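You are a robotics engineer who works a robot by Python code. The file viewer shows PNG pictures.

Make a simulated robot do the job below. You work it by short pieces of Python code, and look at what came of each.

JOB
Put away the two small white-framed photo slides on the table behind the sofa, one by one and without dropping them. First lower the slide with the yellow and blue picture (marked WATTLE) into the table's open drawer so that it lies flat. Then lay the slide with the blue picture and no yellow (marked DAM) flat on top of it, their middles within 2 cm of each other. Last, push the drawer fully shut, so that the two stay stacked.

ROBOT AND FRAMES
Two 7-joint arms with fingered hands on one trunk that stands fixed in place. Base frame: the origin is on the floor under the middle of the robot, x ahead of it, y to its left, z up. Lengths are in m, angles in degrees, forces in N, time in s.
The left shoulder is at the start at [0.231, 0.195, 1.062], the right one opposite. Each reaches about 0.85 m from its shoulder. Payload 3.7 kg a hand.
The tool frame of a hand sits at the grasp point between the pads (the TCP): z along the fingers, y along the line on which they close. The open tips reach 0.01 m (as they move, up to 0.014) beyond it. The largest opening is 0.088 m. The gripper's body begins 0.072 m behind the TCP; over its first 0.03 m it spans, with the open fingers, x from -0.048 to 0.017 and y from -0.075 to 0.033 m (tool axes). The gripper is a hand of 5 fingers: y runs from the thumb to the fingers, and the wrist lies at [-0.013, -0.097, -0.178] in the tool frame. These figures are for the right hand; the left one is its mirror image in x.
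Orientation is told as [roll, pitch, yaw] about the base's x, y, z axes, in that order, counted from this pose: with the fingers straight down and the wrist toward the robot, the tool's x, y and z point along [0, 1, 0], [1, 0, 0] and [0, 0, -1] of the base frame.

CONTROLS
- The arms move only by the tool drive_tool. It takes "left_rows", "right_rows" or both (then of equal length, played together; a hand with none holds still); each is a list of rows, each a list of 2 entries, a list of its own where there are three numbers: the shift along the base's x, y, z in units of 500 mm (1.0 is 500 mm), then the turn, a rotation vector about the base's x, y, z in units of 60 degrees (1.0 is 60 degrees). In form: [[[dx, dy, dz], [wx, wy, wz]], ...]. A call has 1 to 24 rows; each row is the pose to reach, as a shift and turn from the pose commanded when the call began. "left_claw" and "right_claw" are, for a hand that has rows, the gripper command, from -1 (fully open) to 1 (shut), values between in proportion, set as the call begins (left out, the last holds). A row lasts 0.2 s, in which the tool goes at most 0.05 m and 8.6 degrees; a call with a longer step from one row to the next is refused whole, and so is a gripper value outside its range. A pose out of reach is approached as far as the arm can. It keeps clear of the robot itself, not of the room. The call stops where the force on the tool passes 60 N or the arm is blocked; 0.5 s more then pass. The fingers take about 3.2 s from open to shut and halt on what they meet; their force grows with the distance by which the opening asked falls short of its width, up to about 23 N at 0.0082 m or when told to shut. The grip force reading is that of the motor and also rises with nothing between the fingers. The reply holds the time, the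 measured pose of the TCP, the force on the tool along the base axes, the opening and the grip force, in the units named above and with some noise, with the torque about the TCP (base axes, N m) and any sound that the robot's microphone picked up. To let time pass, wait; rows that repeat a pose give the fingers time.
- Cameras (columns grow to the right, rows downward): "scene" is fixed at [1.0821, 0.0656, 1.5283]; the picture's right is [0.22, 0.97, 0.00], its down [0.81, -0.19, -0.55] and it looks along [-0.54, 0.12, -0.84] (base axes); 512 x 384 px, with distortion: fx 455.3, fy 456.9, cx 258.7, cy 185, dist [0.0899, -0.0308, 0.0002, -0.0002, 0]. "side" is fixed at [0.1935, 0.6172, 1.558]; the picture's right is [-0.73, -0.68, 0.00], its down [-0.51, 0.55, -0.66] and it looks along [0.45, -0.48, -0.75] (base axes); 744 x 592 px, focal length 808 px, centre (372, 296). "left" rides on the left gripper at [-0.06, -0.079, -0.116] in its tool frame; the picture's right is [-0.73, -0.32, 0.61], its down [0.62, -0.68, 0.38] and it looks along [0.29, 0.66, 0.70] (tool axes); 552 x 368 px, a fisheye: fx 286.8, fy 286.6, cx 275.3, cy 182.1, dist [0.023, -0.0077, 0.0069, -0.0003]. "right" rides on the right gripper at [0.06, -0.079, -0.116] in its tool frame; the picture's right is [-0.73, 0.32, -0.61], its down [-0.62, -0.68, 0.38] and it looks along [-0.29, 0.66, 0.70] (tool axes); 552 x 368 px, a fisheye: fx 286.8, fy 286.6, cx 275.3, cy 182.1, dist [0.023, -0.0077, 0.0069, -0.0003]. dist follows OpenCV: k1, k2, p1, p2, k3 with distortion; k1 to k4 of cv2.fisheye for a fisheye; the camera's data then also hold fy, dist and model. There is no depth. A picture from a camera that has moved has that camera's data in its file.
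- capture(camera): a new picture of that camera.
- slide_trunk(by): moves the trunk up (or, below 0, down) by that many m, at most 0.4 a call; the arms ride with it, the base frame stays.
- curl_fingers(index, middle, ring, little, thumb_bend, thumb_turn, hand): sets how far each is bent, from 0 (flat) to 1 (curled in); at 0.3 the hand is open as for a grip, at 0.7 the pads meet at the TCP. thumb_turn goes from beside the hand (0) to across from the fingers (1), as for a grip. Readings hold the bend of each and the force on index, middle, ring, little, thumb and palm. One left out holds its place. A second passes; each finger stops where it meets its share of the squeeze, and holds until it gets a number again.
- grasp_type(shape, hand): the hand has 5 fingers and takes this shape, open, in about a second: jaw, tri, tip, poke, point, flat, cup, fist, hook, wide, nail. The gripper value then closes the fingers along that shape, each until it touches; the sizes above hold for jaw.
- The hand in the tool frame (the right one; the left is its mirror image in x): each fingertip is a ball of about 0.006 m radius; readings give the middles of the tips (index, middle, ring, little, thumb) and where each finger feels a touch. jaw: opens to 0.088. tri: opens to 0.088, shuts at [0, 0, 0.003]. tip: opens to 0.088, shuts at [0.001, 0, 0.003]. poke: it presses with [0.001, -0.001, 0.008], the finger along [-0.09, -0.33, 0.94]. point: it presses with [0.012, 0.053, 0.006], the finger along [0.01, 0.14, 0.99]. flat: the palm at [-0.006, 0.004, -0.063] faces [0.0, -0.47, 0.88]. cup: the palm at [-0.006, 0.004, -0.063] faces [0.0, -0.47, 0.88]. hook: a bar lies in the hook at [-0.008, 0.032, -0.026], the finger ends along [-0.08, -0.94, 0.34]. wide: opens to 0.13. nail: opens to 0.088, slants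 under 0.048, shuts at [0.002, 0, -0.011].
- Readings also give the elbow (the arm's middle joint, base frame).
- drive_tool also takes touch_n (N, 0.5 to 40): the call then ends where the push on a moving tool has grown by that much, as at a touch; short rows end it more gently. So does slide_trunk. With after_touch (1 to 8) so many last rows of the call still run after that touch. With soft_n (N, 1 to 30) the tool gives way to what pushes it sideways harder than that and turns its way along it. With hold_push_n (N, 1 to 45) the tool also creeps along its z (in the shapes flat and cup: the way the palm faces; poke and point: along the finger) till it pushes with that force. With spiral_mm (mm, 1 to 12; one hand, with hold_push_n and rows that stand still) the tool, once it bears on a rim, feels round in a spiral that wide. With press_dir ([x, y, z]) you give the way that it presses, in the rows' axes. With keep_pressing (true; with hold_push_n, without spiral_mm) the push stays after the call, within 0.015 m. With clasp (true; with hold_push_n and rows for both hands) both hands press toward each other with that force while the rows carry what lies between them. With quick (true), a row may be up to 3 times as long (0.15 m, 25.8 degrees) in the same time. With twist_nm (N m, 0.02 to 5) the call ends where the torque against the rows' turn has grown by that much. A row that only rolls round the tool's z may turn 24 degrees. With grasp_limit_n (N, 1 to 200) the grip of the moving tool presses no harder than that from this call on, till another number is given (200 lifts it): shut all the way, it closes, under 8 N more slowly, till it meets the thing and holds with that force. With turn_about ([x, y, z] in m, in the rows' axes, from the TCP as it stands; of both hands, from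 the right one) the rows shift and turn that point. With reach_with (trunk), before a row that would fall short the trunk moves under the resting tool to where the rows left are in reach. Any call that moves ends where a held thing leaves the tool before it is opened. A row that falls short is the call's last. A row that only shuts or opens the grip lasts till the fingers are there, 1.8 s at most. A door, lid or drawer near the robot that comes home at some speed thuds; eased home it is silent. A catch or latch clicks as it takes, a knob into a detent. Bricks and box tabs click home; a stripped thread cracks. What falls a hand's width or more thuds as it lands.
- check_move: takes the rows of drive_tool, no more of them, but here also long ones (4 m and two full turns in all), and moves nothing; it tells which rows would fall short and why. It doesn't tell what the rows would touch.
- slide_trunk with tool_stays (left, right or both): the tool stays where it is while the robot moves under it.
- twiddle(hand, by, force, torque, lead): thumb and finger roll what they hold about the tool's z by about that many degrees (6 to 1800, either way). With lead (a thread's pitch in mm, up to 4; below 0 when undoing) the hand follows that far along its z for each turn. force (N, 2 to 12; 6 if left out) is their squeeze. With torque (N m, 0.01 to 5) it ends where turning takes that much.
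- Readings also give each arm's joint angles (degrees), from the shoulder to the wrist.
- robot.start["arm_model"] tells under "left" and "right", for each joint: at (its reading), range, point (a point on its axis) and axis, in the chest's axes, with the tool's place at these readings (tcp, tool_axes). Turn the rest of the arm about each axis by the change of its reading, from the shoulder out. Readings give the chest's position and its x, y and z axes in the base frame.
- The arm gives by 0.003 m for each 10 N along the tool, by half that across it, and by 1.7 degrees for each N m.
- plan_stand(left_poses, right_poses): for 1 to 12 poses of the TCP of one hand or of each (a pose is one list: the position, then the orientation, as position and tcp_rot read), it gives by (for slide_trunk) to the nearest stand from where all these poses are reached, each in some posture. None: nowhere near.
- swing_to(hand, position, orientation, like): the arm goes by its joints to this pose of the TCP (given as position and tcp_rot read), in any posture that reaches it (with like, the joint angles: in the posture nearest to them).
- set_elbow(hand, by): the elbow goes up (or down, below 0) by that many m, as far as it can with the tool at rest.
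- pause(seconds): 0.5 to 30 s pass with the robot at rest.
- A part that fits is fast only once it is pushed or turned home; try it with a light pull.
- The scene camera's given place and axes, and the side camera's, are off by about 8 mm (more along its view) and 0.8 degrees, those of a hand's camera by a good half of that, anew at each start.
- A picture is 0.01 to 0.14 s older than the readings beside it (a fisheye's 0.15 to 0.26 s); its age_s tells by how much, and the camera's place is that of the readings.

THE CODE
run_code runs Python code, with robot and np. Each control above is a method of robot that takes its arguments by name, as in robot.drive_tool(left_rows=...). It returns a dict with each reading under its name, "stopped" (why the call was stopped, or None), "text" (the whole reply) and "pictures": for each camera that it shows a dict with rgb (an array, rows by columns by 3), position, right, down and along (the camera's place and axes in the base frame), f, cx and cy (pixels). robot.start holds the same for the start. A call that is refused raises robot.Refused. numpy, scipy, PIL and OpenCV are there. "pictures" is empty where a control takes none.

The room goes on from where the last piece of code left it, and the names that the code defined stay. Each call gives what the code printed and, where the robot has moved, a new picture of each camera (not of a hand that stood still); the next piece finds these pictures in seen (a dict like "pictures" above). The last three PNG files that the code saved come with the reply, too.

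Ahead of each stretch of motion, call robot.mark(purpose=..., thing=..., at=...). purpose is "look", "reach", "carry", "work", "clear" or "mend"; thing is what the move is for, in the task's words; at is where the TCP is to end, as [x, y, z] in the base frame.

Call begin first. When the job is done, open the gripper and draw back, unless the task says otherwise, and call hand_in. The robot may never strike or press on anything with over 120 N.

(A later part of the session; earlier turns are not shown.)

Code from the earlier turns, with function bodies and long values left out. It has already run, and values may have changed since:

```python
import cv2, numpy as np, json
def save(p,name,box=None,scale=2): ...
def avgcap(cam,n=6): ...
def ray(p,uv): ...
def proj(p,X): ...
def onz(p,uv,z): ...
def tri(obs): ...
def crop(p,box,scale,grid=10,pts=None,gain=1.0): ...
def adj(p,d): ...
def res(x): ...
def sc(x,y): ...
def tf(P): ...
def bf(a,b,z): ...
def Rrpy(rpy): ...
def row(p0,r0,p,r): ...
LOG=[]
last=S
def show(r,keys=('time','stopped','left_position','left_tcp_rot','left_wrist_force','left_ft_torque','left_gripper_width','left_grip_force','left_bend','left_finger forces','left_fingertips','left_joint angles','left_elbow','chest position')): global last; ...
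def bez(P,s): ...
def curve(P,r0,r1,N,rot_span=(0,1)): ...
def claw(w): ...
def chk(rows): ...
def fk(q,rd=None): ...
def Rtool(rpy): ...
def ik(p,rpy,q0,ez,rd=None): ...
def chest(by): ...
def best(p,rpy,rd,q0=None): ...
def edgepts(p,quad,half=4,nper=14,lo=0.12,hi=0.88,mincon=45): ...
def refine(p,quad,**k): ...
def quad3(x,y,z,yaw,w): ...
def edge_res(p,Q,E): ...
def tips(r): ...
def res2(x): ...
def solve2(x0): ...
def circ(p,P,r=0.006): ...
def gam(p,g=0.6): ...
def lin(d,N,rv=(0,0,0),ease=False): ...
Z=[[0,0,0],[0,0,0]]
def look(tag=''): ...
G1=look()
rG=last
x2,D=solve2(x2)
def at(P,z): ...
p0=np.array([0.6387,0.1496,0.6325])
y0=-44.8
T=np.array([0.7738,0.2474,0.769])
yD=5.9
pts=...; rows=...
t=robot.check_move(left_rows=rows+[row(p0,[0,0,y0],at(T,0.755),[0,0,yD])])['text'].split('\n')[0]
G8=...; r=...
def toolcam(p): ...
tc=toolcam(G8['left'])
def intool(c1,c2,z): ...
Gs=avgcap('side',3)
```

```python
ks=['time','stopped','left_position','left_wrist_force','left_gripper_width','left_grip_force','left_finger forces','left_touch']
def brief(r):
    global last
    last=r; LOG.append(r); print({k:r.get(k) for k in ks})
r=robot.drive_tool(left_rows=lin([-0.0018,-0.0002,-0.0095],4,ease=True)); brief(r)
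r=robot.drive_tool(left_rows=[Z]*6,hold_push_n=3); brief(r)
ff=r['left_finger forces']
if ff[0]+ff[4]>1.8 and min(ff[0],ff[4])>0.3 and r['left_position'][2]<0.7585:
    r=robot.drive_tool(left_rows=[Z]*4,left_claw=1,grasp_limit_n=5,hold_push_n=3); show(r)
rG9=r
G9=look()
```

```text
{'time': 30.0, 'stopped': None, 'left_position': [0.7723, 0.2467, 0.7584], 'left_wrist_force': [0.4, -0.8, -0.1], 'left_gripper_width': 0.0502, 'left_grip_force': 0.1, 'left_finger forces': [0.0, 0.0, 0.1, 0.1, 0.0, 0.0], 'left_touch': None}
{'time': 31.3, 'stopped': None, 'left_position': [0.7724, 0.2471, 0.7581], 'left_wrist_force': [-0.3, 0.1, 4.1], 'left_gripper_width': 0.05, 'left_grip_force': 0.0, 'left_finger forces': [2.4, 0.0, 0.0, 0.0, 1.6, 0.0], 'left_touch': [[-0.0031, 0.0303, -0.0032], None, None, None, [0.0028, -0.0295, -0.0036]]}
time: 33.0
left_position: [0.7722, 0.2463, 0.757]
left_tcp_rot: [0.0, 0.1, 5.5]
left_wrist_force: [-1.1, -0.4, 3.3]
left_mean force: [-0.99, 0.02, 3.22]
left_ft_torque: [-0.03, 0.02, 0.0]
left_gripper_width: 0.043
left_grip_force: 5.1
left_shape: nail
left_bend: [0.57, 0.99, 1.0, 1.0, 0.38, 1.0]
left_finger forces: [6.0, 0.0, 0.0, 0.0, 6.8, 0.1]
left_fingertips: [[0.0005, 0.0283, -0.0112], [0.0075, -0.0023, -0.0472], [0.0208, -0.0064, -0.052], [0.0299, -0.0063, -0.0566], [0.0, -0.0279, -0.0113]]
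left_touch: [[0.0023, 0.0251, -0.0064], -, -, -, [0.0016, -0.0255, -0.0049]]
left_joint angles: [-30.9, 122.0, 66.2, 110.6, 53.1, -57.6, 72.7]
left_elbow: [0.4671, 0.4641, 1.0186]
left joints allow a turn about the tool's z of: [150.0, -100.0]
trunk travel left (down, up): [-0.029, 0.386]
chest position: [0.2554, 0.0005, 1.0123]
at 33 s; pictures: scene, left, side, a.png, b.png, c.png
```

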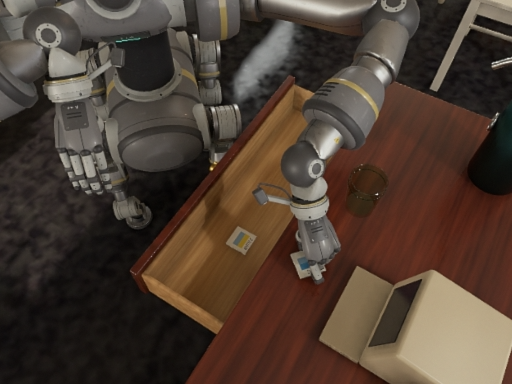

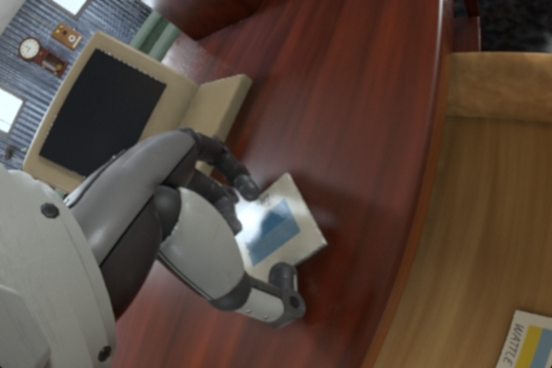

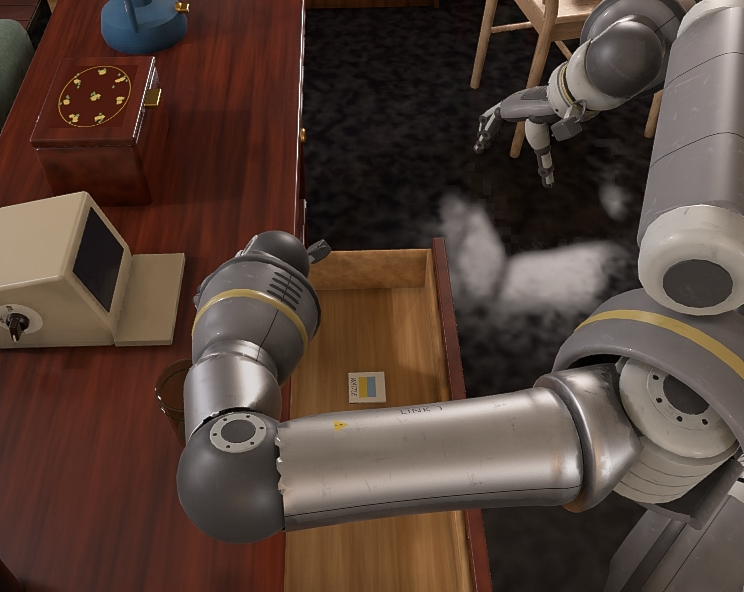

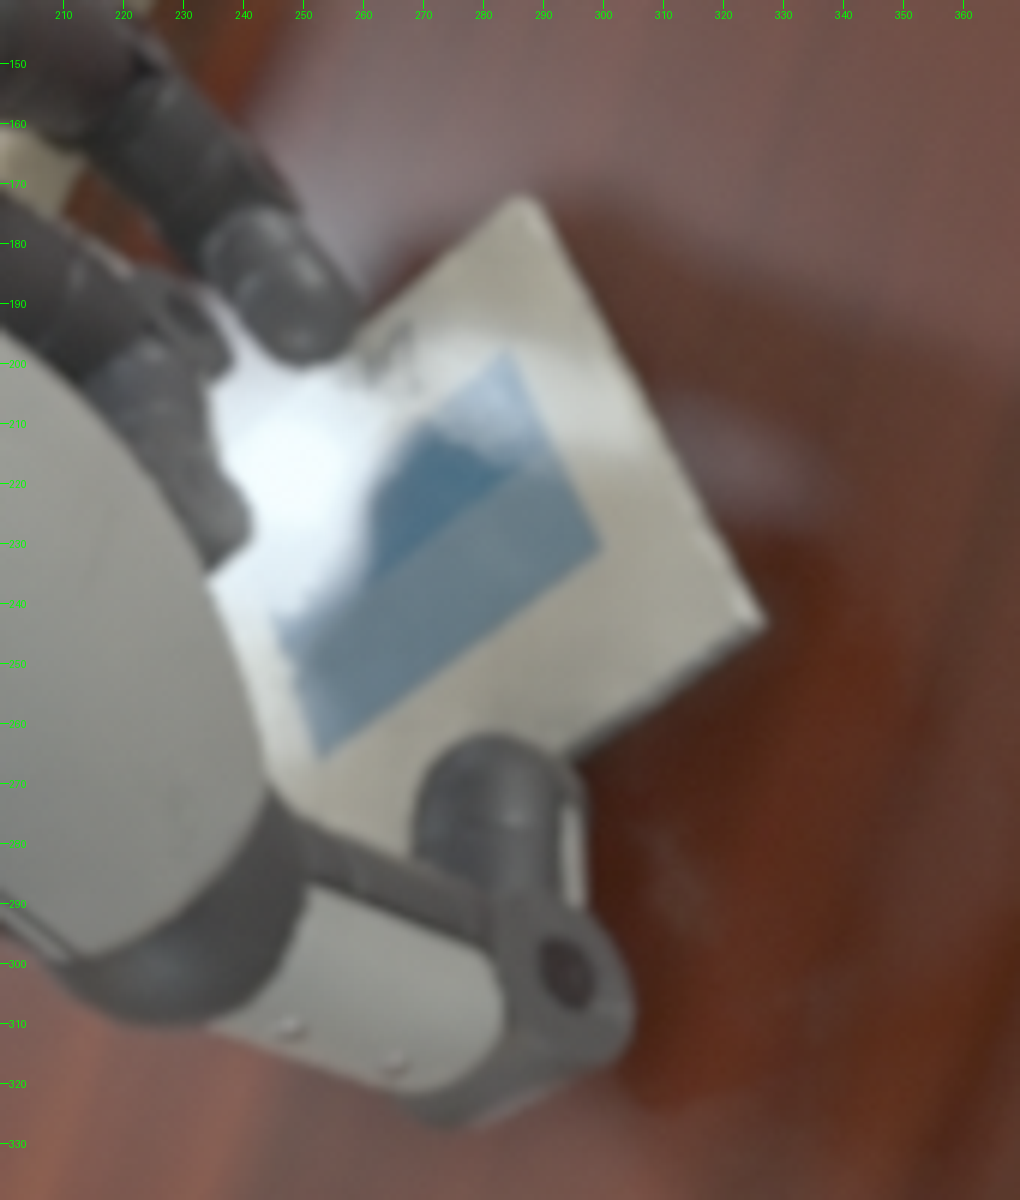

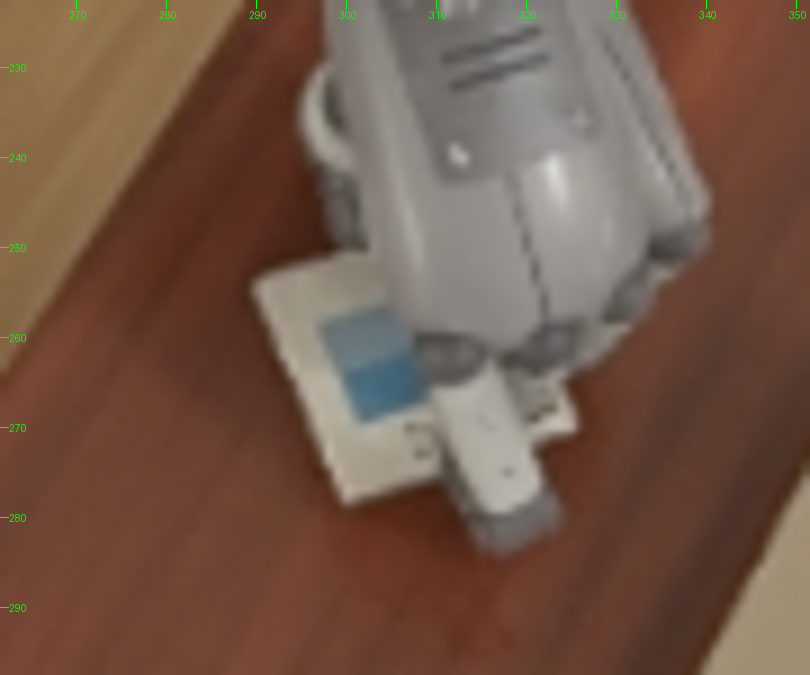

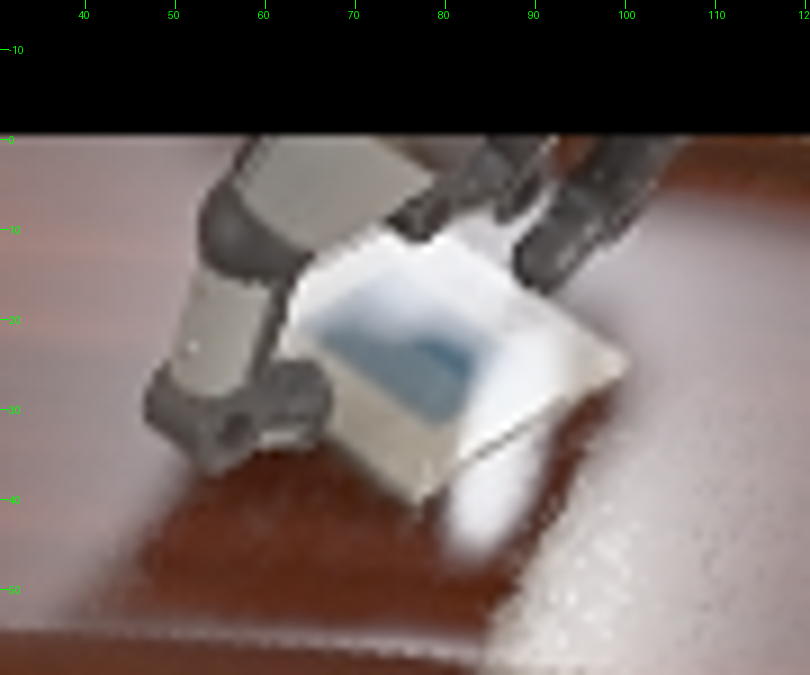

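```python
robot.mark(purpose='carry',thing='slide with the blue picture and no yellow (DAM)',at=[0.639,0.1497,0.634])
rows=[[[0,0,h/0.5],[0,0,0]] for h in (0.003,0.009,0.016)]
r=robot.drive_tool(left_rows=rows); brief(r); rG10=r
G10=look()
```

```text
{'time': 34.1, 'stopped': None, 'left_position': [0.7734, 0.2476, 0.7723], 'left_wrist_force': [-0.6, -1.1, 0.0], 'left_gripper_width': 0.0428, 'left_grip_force': 4.7, 'left_finger forces': [5.1, 0.0, 0.1, 0.0, 5.0, 0.0], 'left_touch': [[0.0031, 0.0263, -0.005], None, None, None, [0.0017, -0.0242, -0.0047]]}
at 34 s; pictures: scene, left, side, a.png, b.png, c.png
```

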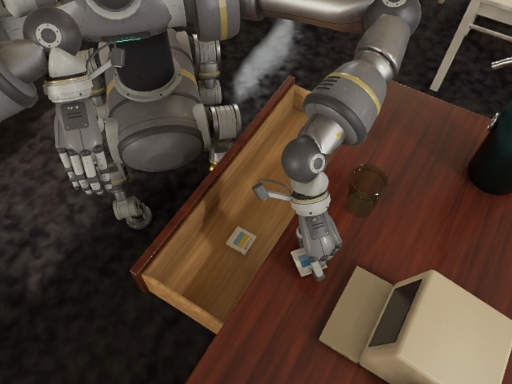

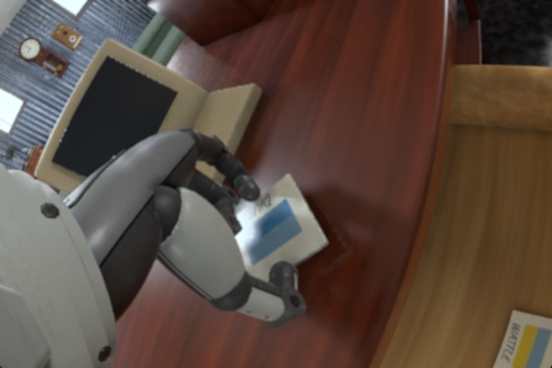

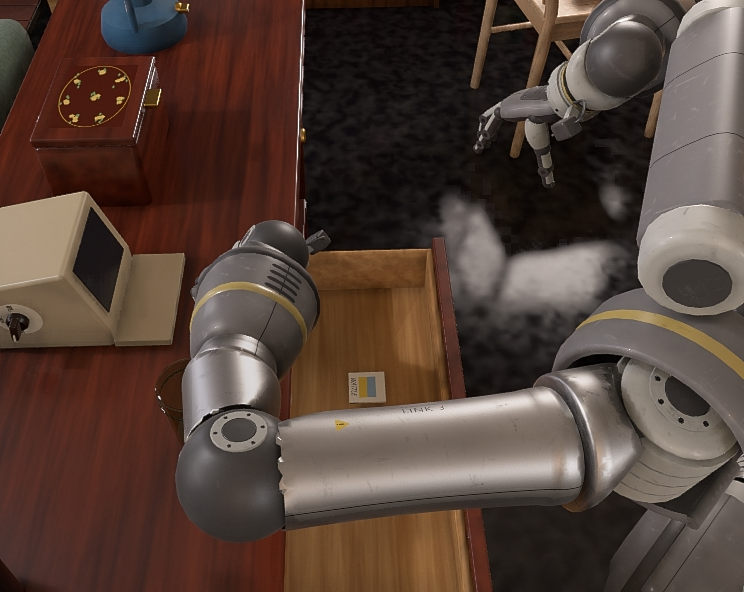

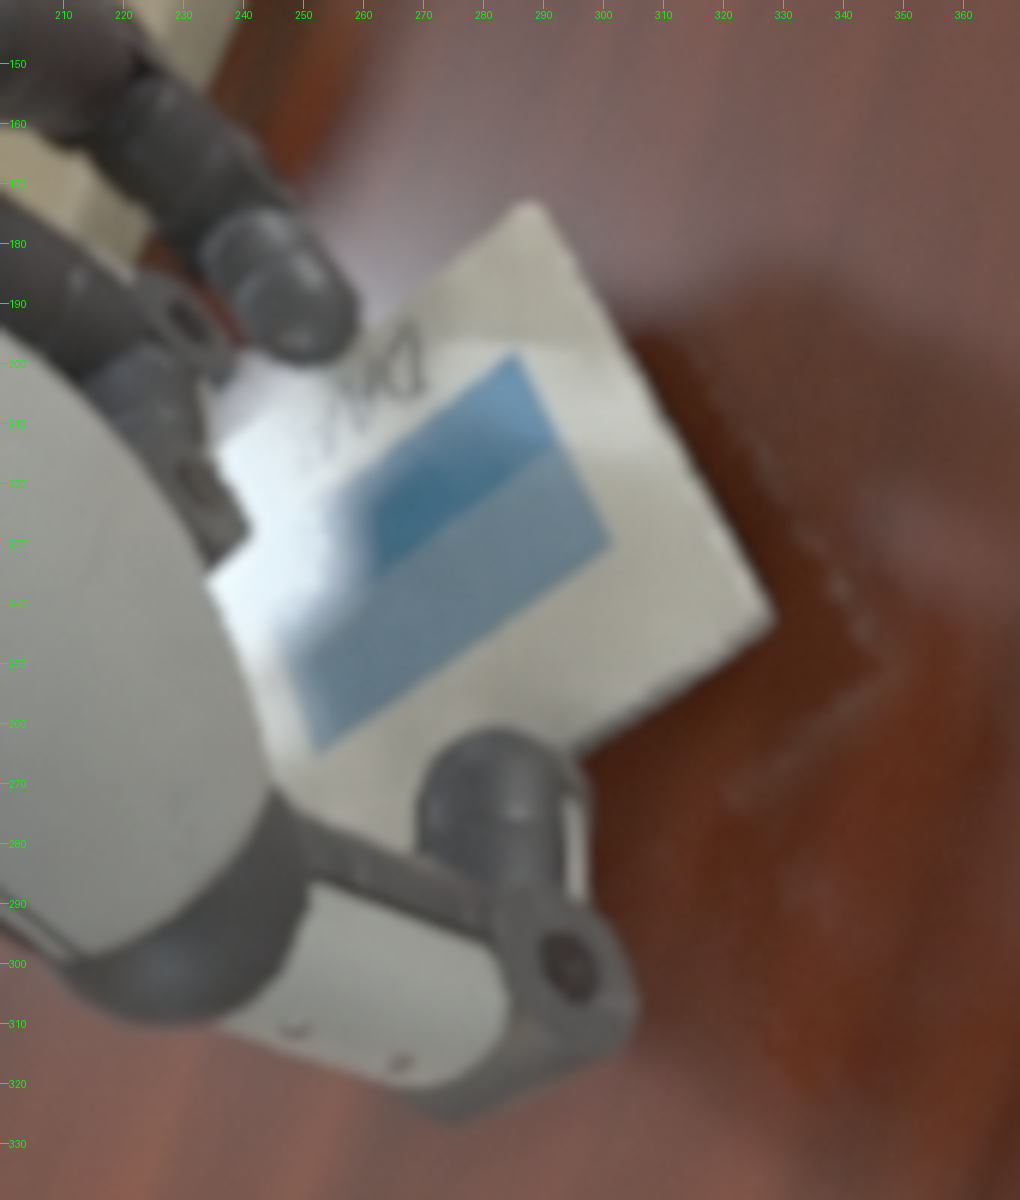

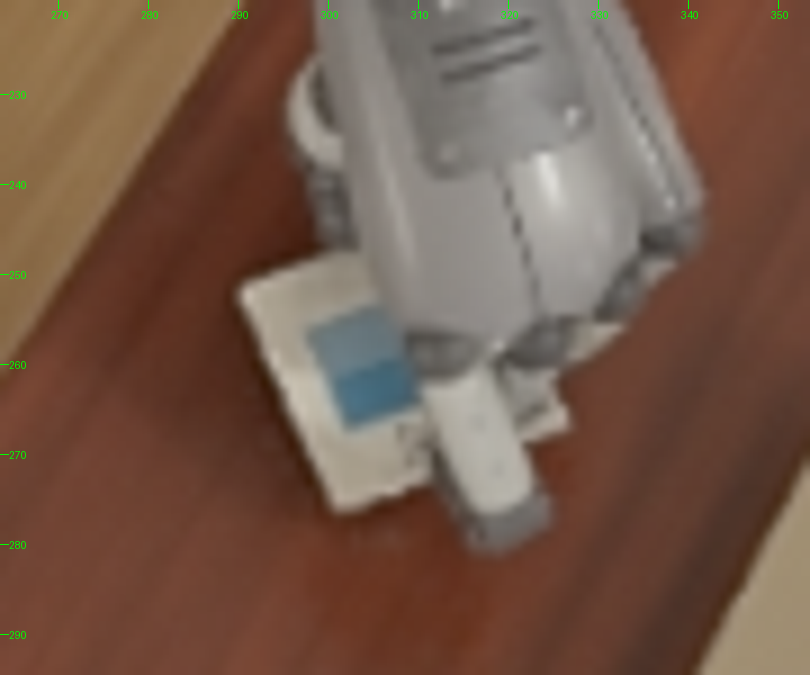

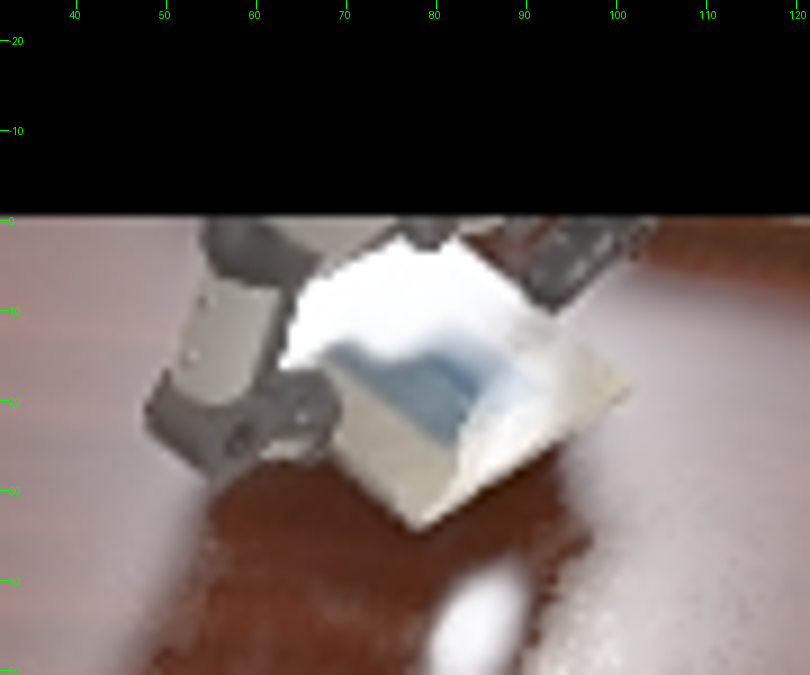

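```python
p0=np.array([0.7727,0.2470,0.7725]); y0=5.6
T=np.array([0.639,0.1497,0.648])
rows,pts=curve([p0,p0+[-0.01,-0.005,0.045],at(0.75*T+0.25*p0,0.81),at(T,0.825),at(T,0.78),T],[0,0,y0],[0,0,-45],22,rot_span=(0.0,0.6))
for q,w in zip(pts[6:15],rows[6:15]): print(tf(q),round(y0+w[1][2]*60,1))
t=robot.check_move(left_rows=rows+[row(p0,[0,0,y0],at(T,0.628),[0,0,-45])])['text'].split('\n')[0];print(t)
if 'every row is in reach' in t:
    r=robot.drive_tool(left_rows=rows); show(r); rG11=r
    G11=look()
```

```text
[0.0104 0.0587 0.8057] -13.8
[-0.0086  0.0617  0.808 ] -19.1
[-0.029   0.0648  0.8085] -24.7
[-0.0502  0.068   0.8057] -30.6
[-0.0699  0.0709  0.7966] -36.6
[-0.0833  0.073   0.7795] -42.6
[-0.0897  0.074   0.759 ] -45.0
[-0.0926  0.0744  0.7385] -45.0
[-0.0938  0.0746  0.7191] -45.0
every row is in reach
time: 38.9
left_position: [0.6402, 0.1491, 0.6474]
left_tcp_rot: [0.0, 0.1, -44.8]
left_wrist_force: [0.1, 0.2, -0.3]
left_ft_torque: [-0.02, -0.01, -0.02]
left_gripper_width: 0.0426
left_grip_force: 5.5
left_shape: nail
left_bend: [0.57, 0.99, 1.0, 1.0, 0.38, 1.0]
left_finger forces: [5.7, 0.0, 0.1, 0.1, 5.8, 0.0]
left_fingertips: [[0.0002, 0.0278, -0.0118], [0.0069, -0.0024, -0.047], [0.0211, -0.004, -0.0536], [0.0317, -0.005, -0.0587], [0.0009, -0.0279, -0.0112]]
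left_touch: [[0.0028, 0.0253, -0.0052], -, -, -, [0.0028, -0.0246, -0.0043]]
left_joint angles: [-45.9, 119.8, 61.1, 123.5, 41.0, -32.8, 43.0]
left_elbow: [0.4557, 0.4717, 0.9665]
left joints allow a turn about the tool's z of: [20.0, -120.0]
trunk travel left (down, up): [-0.029, 0.386]
chest position: [0.2556, 0.0006, 1.0125]
at 39 s; pictures: scene, left, side, a.png, b.png, c.png
```

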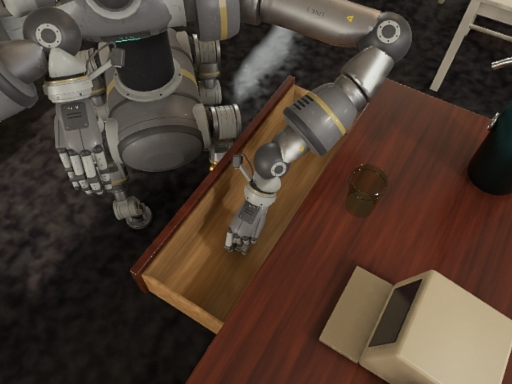

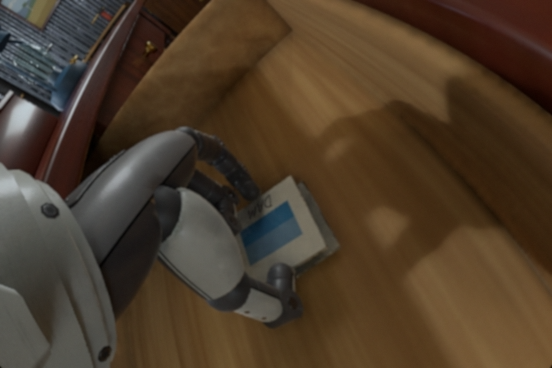

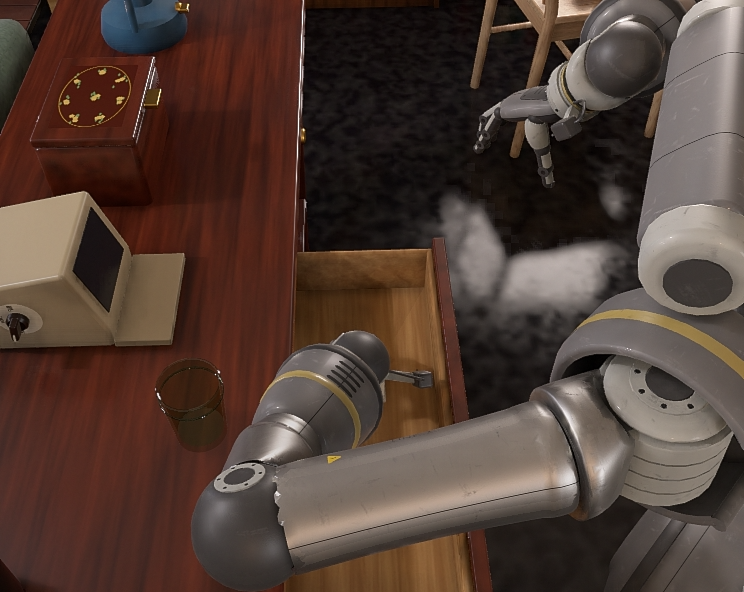

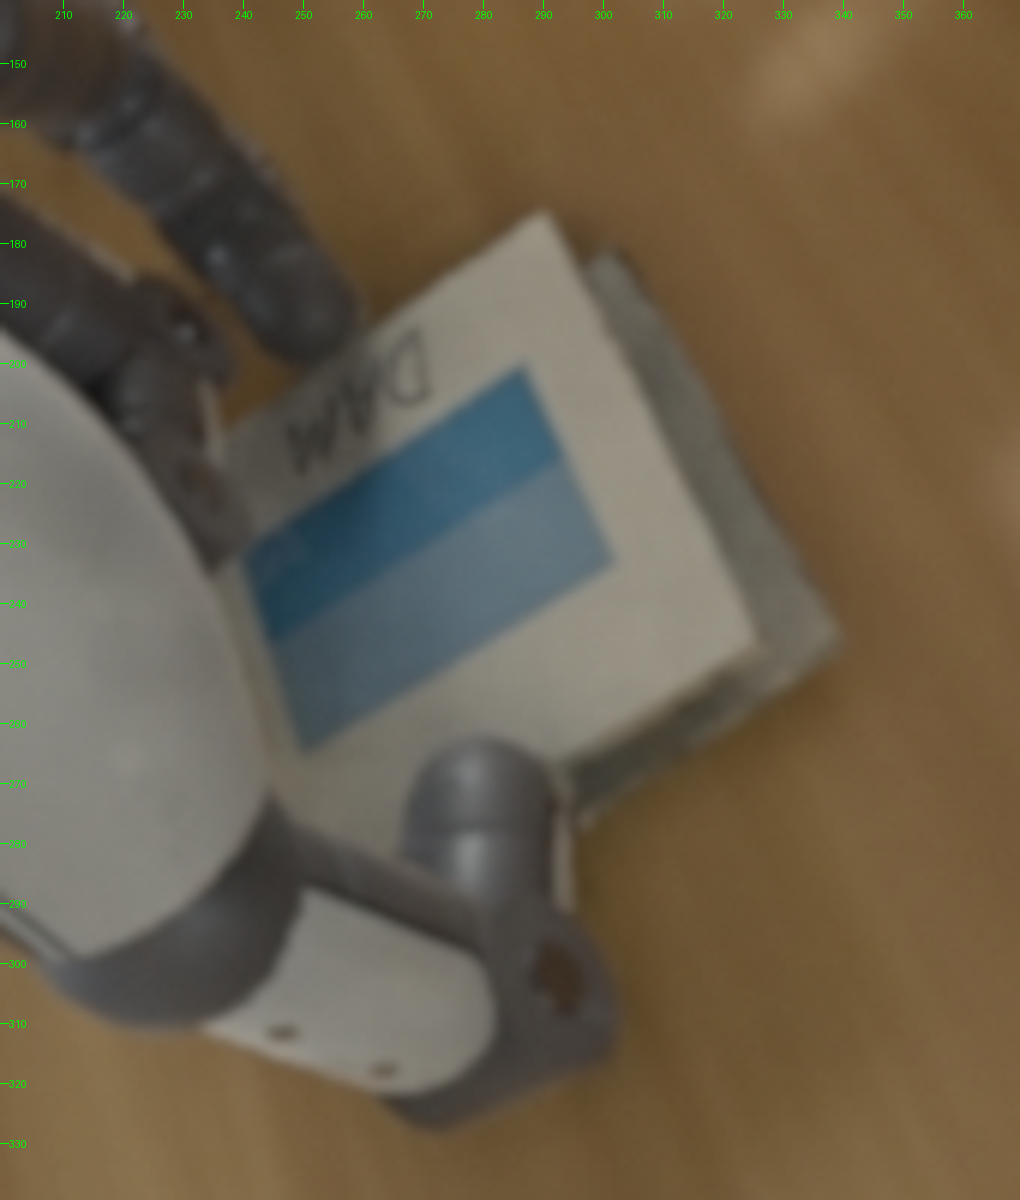

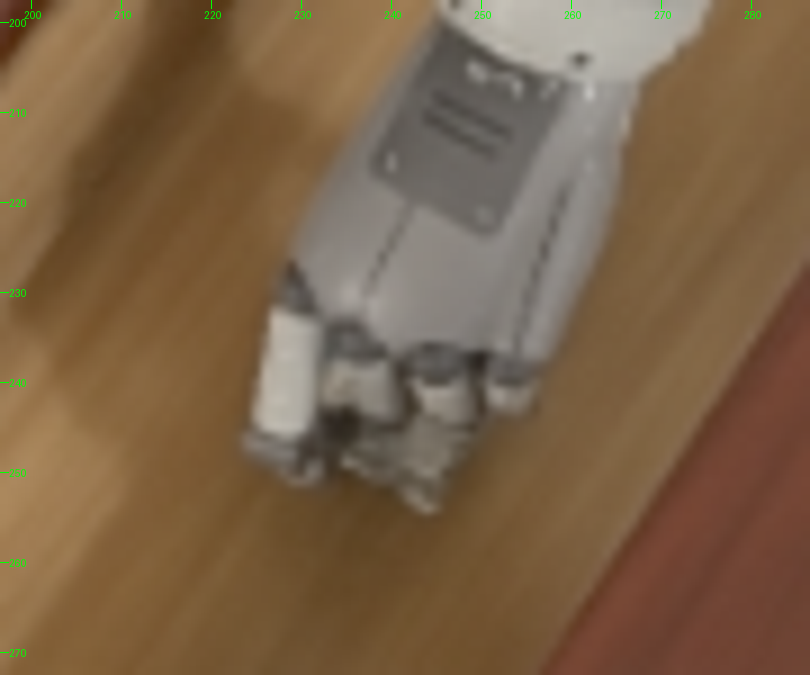

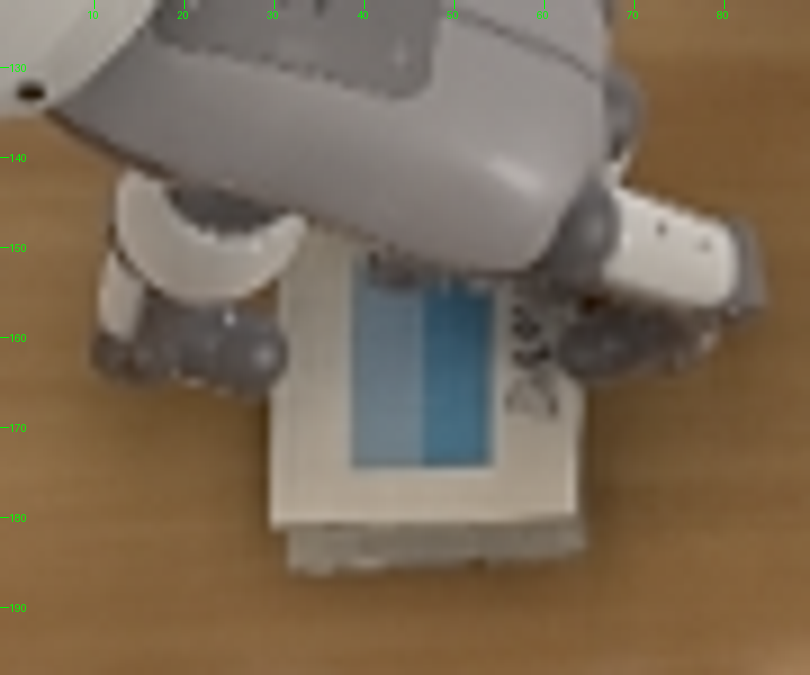

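```python
lo=intool((301,180),(340.5,245.5),0.0095); up=intool((290,174.3),(326,246.8),-0.004); print(lo,up)
d=(lo[0]-up[0])*[1,1,0]; d=Rtool([0,0,-45])@d; print(d)
assert np.linalg.norm(d)<0.005
hs=[-0.002,-0.005,-0.008,-0.010]+[-0.010-0.0012*i for i in range(1,10)]
rows=[[list(map(float,(d*min(1,(i+1)/3)+[0,0,h])/0.5)),[0,0,0]] for i,h in enumerate(hs)]
r=robot.drive_tool(left_rows=rows,touch_n=1.2); show(r); rG12=r
G12=look()
```

```text
(array([-0.001 ,  0.0008,  0.0095]), np.float64(0.0499), np.float64(1.8)) (array([ 0.0005, -0.0003, -0.004 ]), np.float64(0.0493), np.float64(-1.2))
[-0.0003 -0.0018  0.    ]
time: 40.9
left_position: [0.6378, 0.1488, 0.6353]
left_tcp_rot: [0.0, 0.1, -44.8]
left_wrist_force: [-0.3, -0.2, 0.2]
left_ft_torque: [0.03, 0.01, -0.01]
left_gripper_width: 0.0424
left_grip_force: 5.3
left_shape: nail
left_bend: [0.59, 0.99, 1.0, 1.0, 0.38, 1.0]
left_finger forces: [4.7, 0.1, 0.0, 0.0, 4.9, 0.0]
left_fingertips: [[-0.0011, 0.0266, -0.0111], [0.0069, -0.0024, -0.047], [0.0211, -0.004, -0.0536], [0.0317, -0.005, -0.0587], [-0.0004, -0.0291, -0.0098]]
left_touch: [[0.0019, 0.0237, -0.0055], -, -, -, [0.001, -0.0265, -0.0034]]
left_joint angles: [-47.7, 120.5, 61.2, 122.4, 38.7, -32.2, 44.3]
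left_elbow: [0.4553, 0.4679, 0.9602]
left joints allow a turn about the tool's z of: [30.0, -120.0]
trunk travel left (down, up): [-0.029, 0.386]
chest position: [0.2556, 0.0006, 1.0125]
stopped in row 8 (left hand): the force on the tool changed by as much as was asked; the commanded pose now lies on the row's line, as far along as the tool got
at 41 s; pictures: scene, left, side, a.png, b.png, c.png
```

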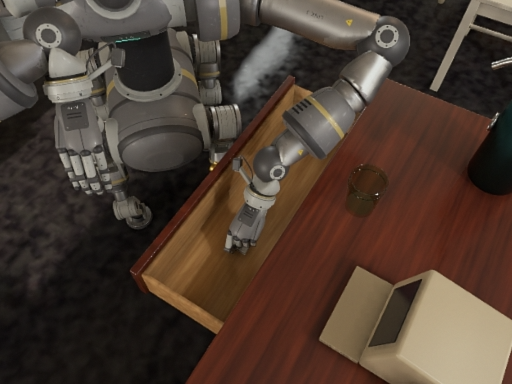

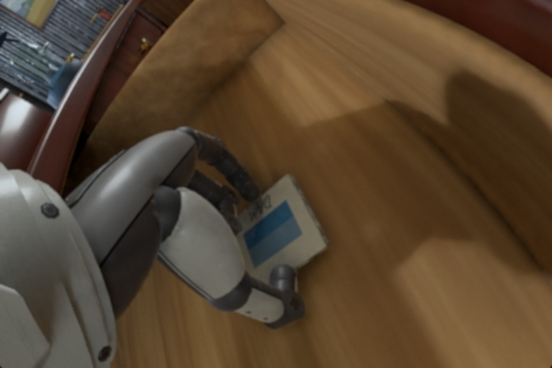

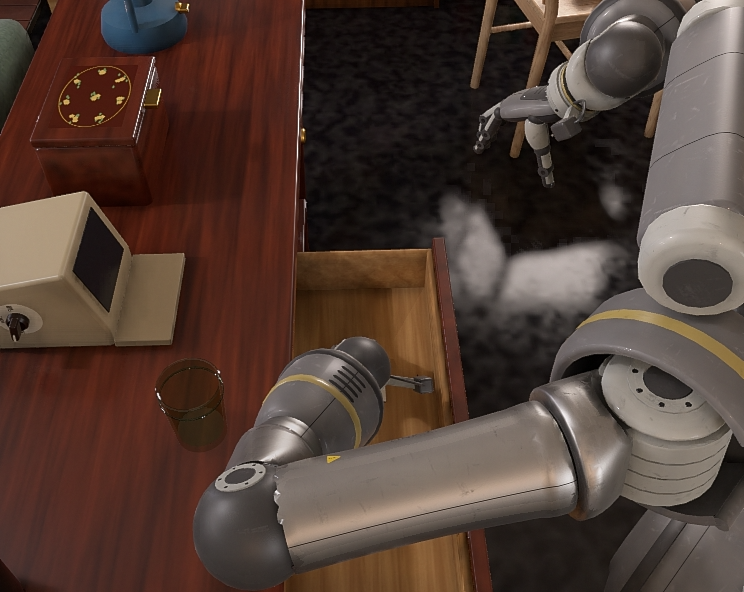

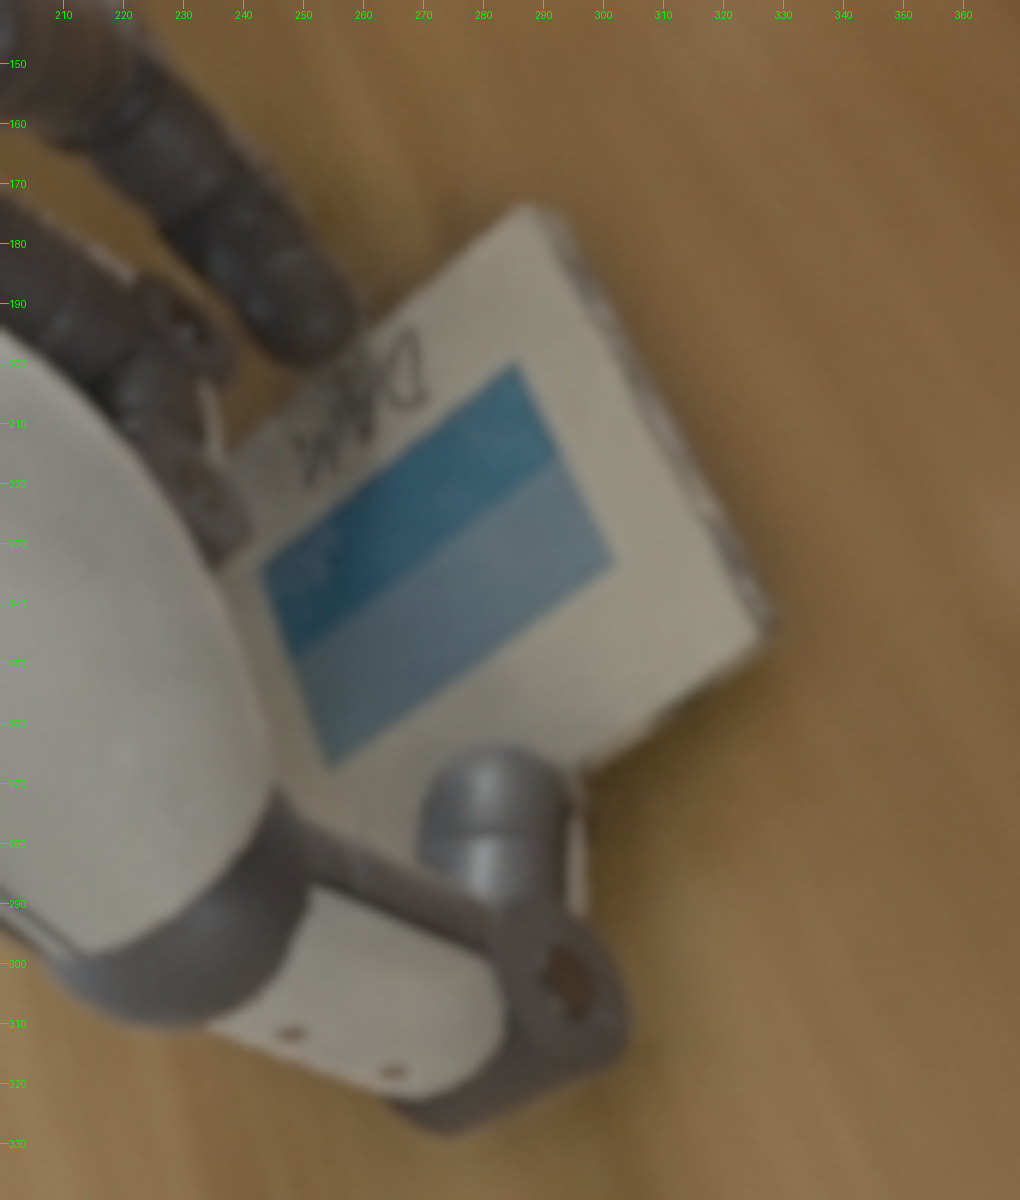

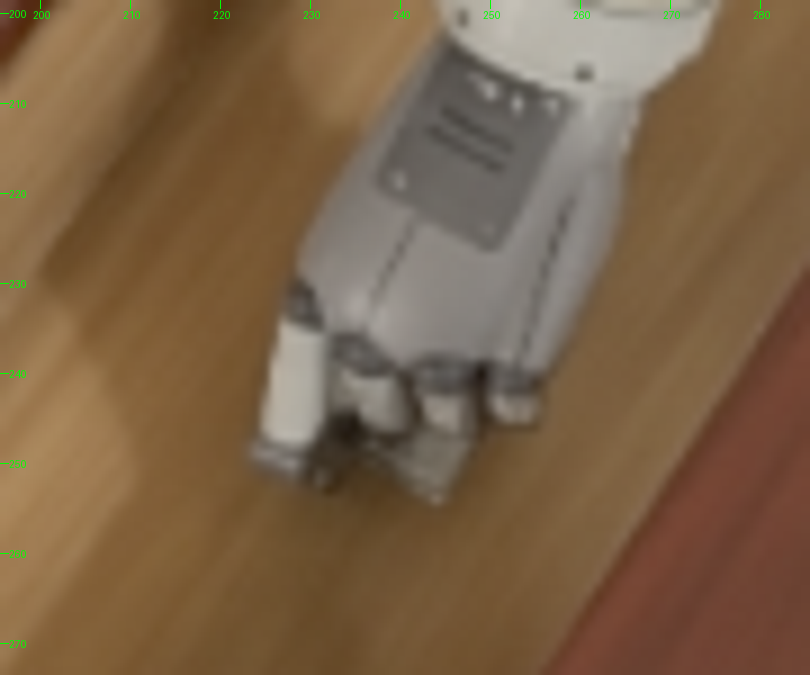

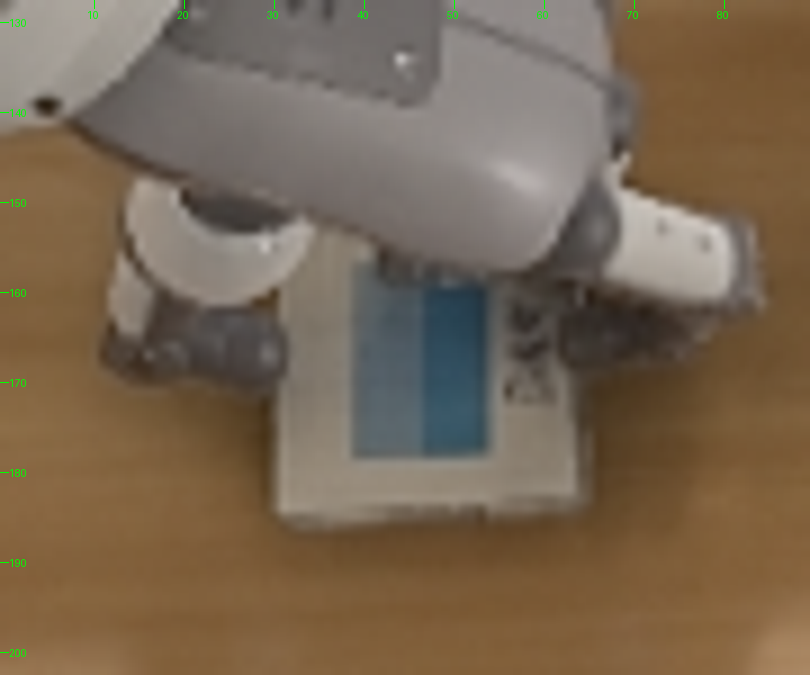

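```python
robot.mark(purpose='clear',thing='slide with the blue picture and no yellow (DAM)',at=[0.638,0.149,0.64])
r=robot.drive_tool(left_rows=[Z]*3,left_claw=claw(0.0515)); show(r); rG13=r
G13=look()
```

```text
time: 42.5
left_position: [0.6378, 0.1489, 0.6352]
left_tcp_rot: [0.0, 0.1, -44.8]
left_wrist_force: [0.2, -0.6, -0.5]
left_mean force: [-0.11, 0.05, 0.1]
left_ft_torque: [-0.02, -0.01, -0.03]
left_gripper_width: 0.0506
left_grip_force: 0.1
left_shape: nail
left_bend: [0.52, 0.93, 0.95, 0.97, 0.38, 1.0]
left_finger forces: [0.0, 0.0, 0.1, 0.1, 0.1, 0.0]
left_fingertips: [[-0.0008, 0.0326, -0.009], [0.0065, -0.0024, -0.0402], [0.021, -0.0059, -0.0469], [0.0315, -0.0065, -0.0519], [0.0007, -0.0334, -0.0093]]
left_joint angles: [-47.8, 120.5, 61.3, 122.4, 38.6, -32.2, 44.4]
left_elbow: [0.4553, 0.4679, 0.9602]
left joints allow a turn about the tool's z of: [30.0, -120.0]
trunk travel left (down, up): [-0.029, 0.386]
chest position: [0.2556, 0.0006, 1.0125]
at 43 s; pictures: scene, left, side, a.png, b.png, c.png
```

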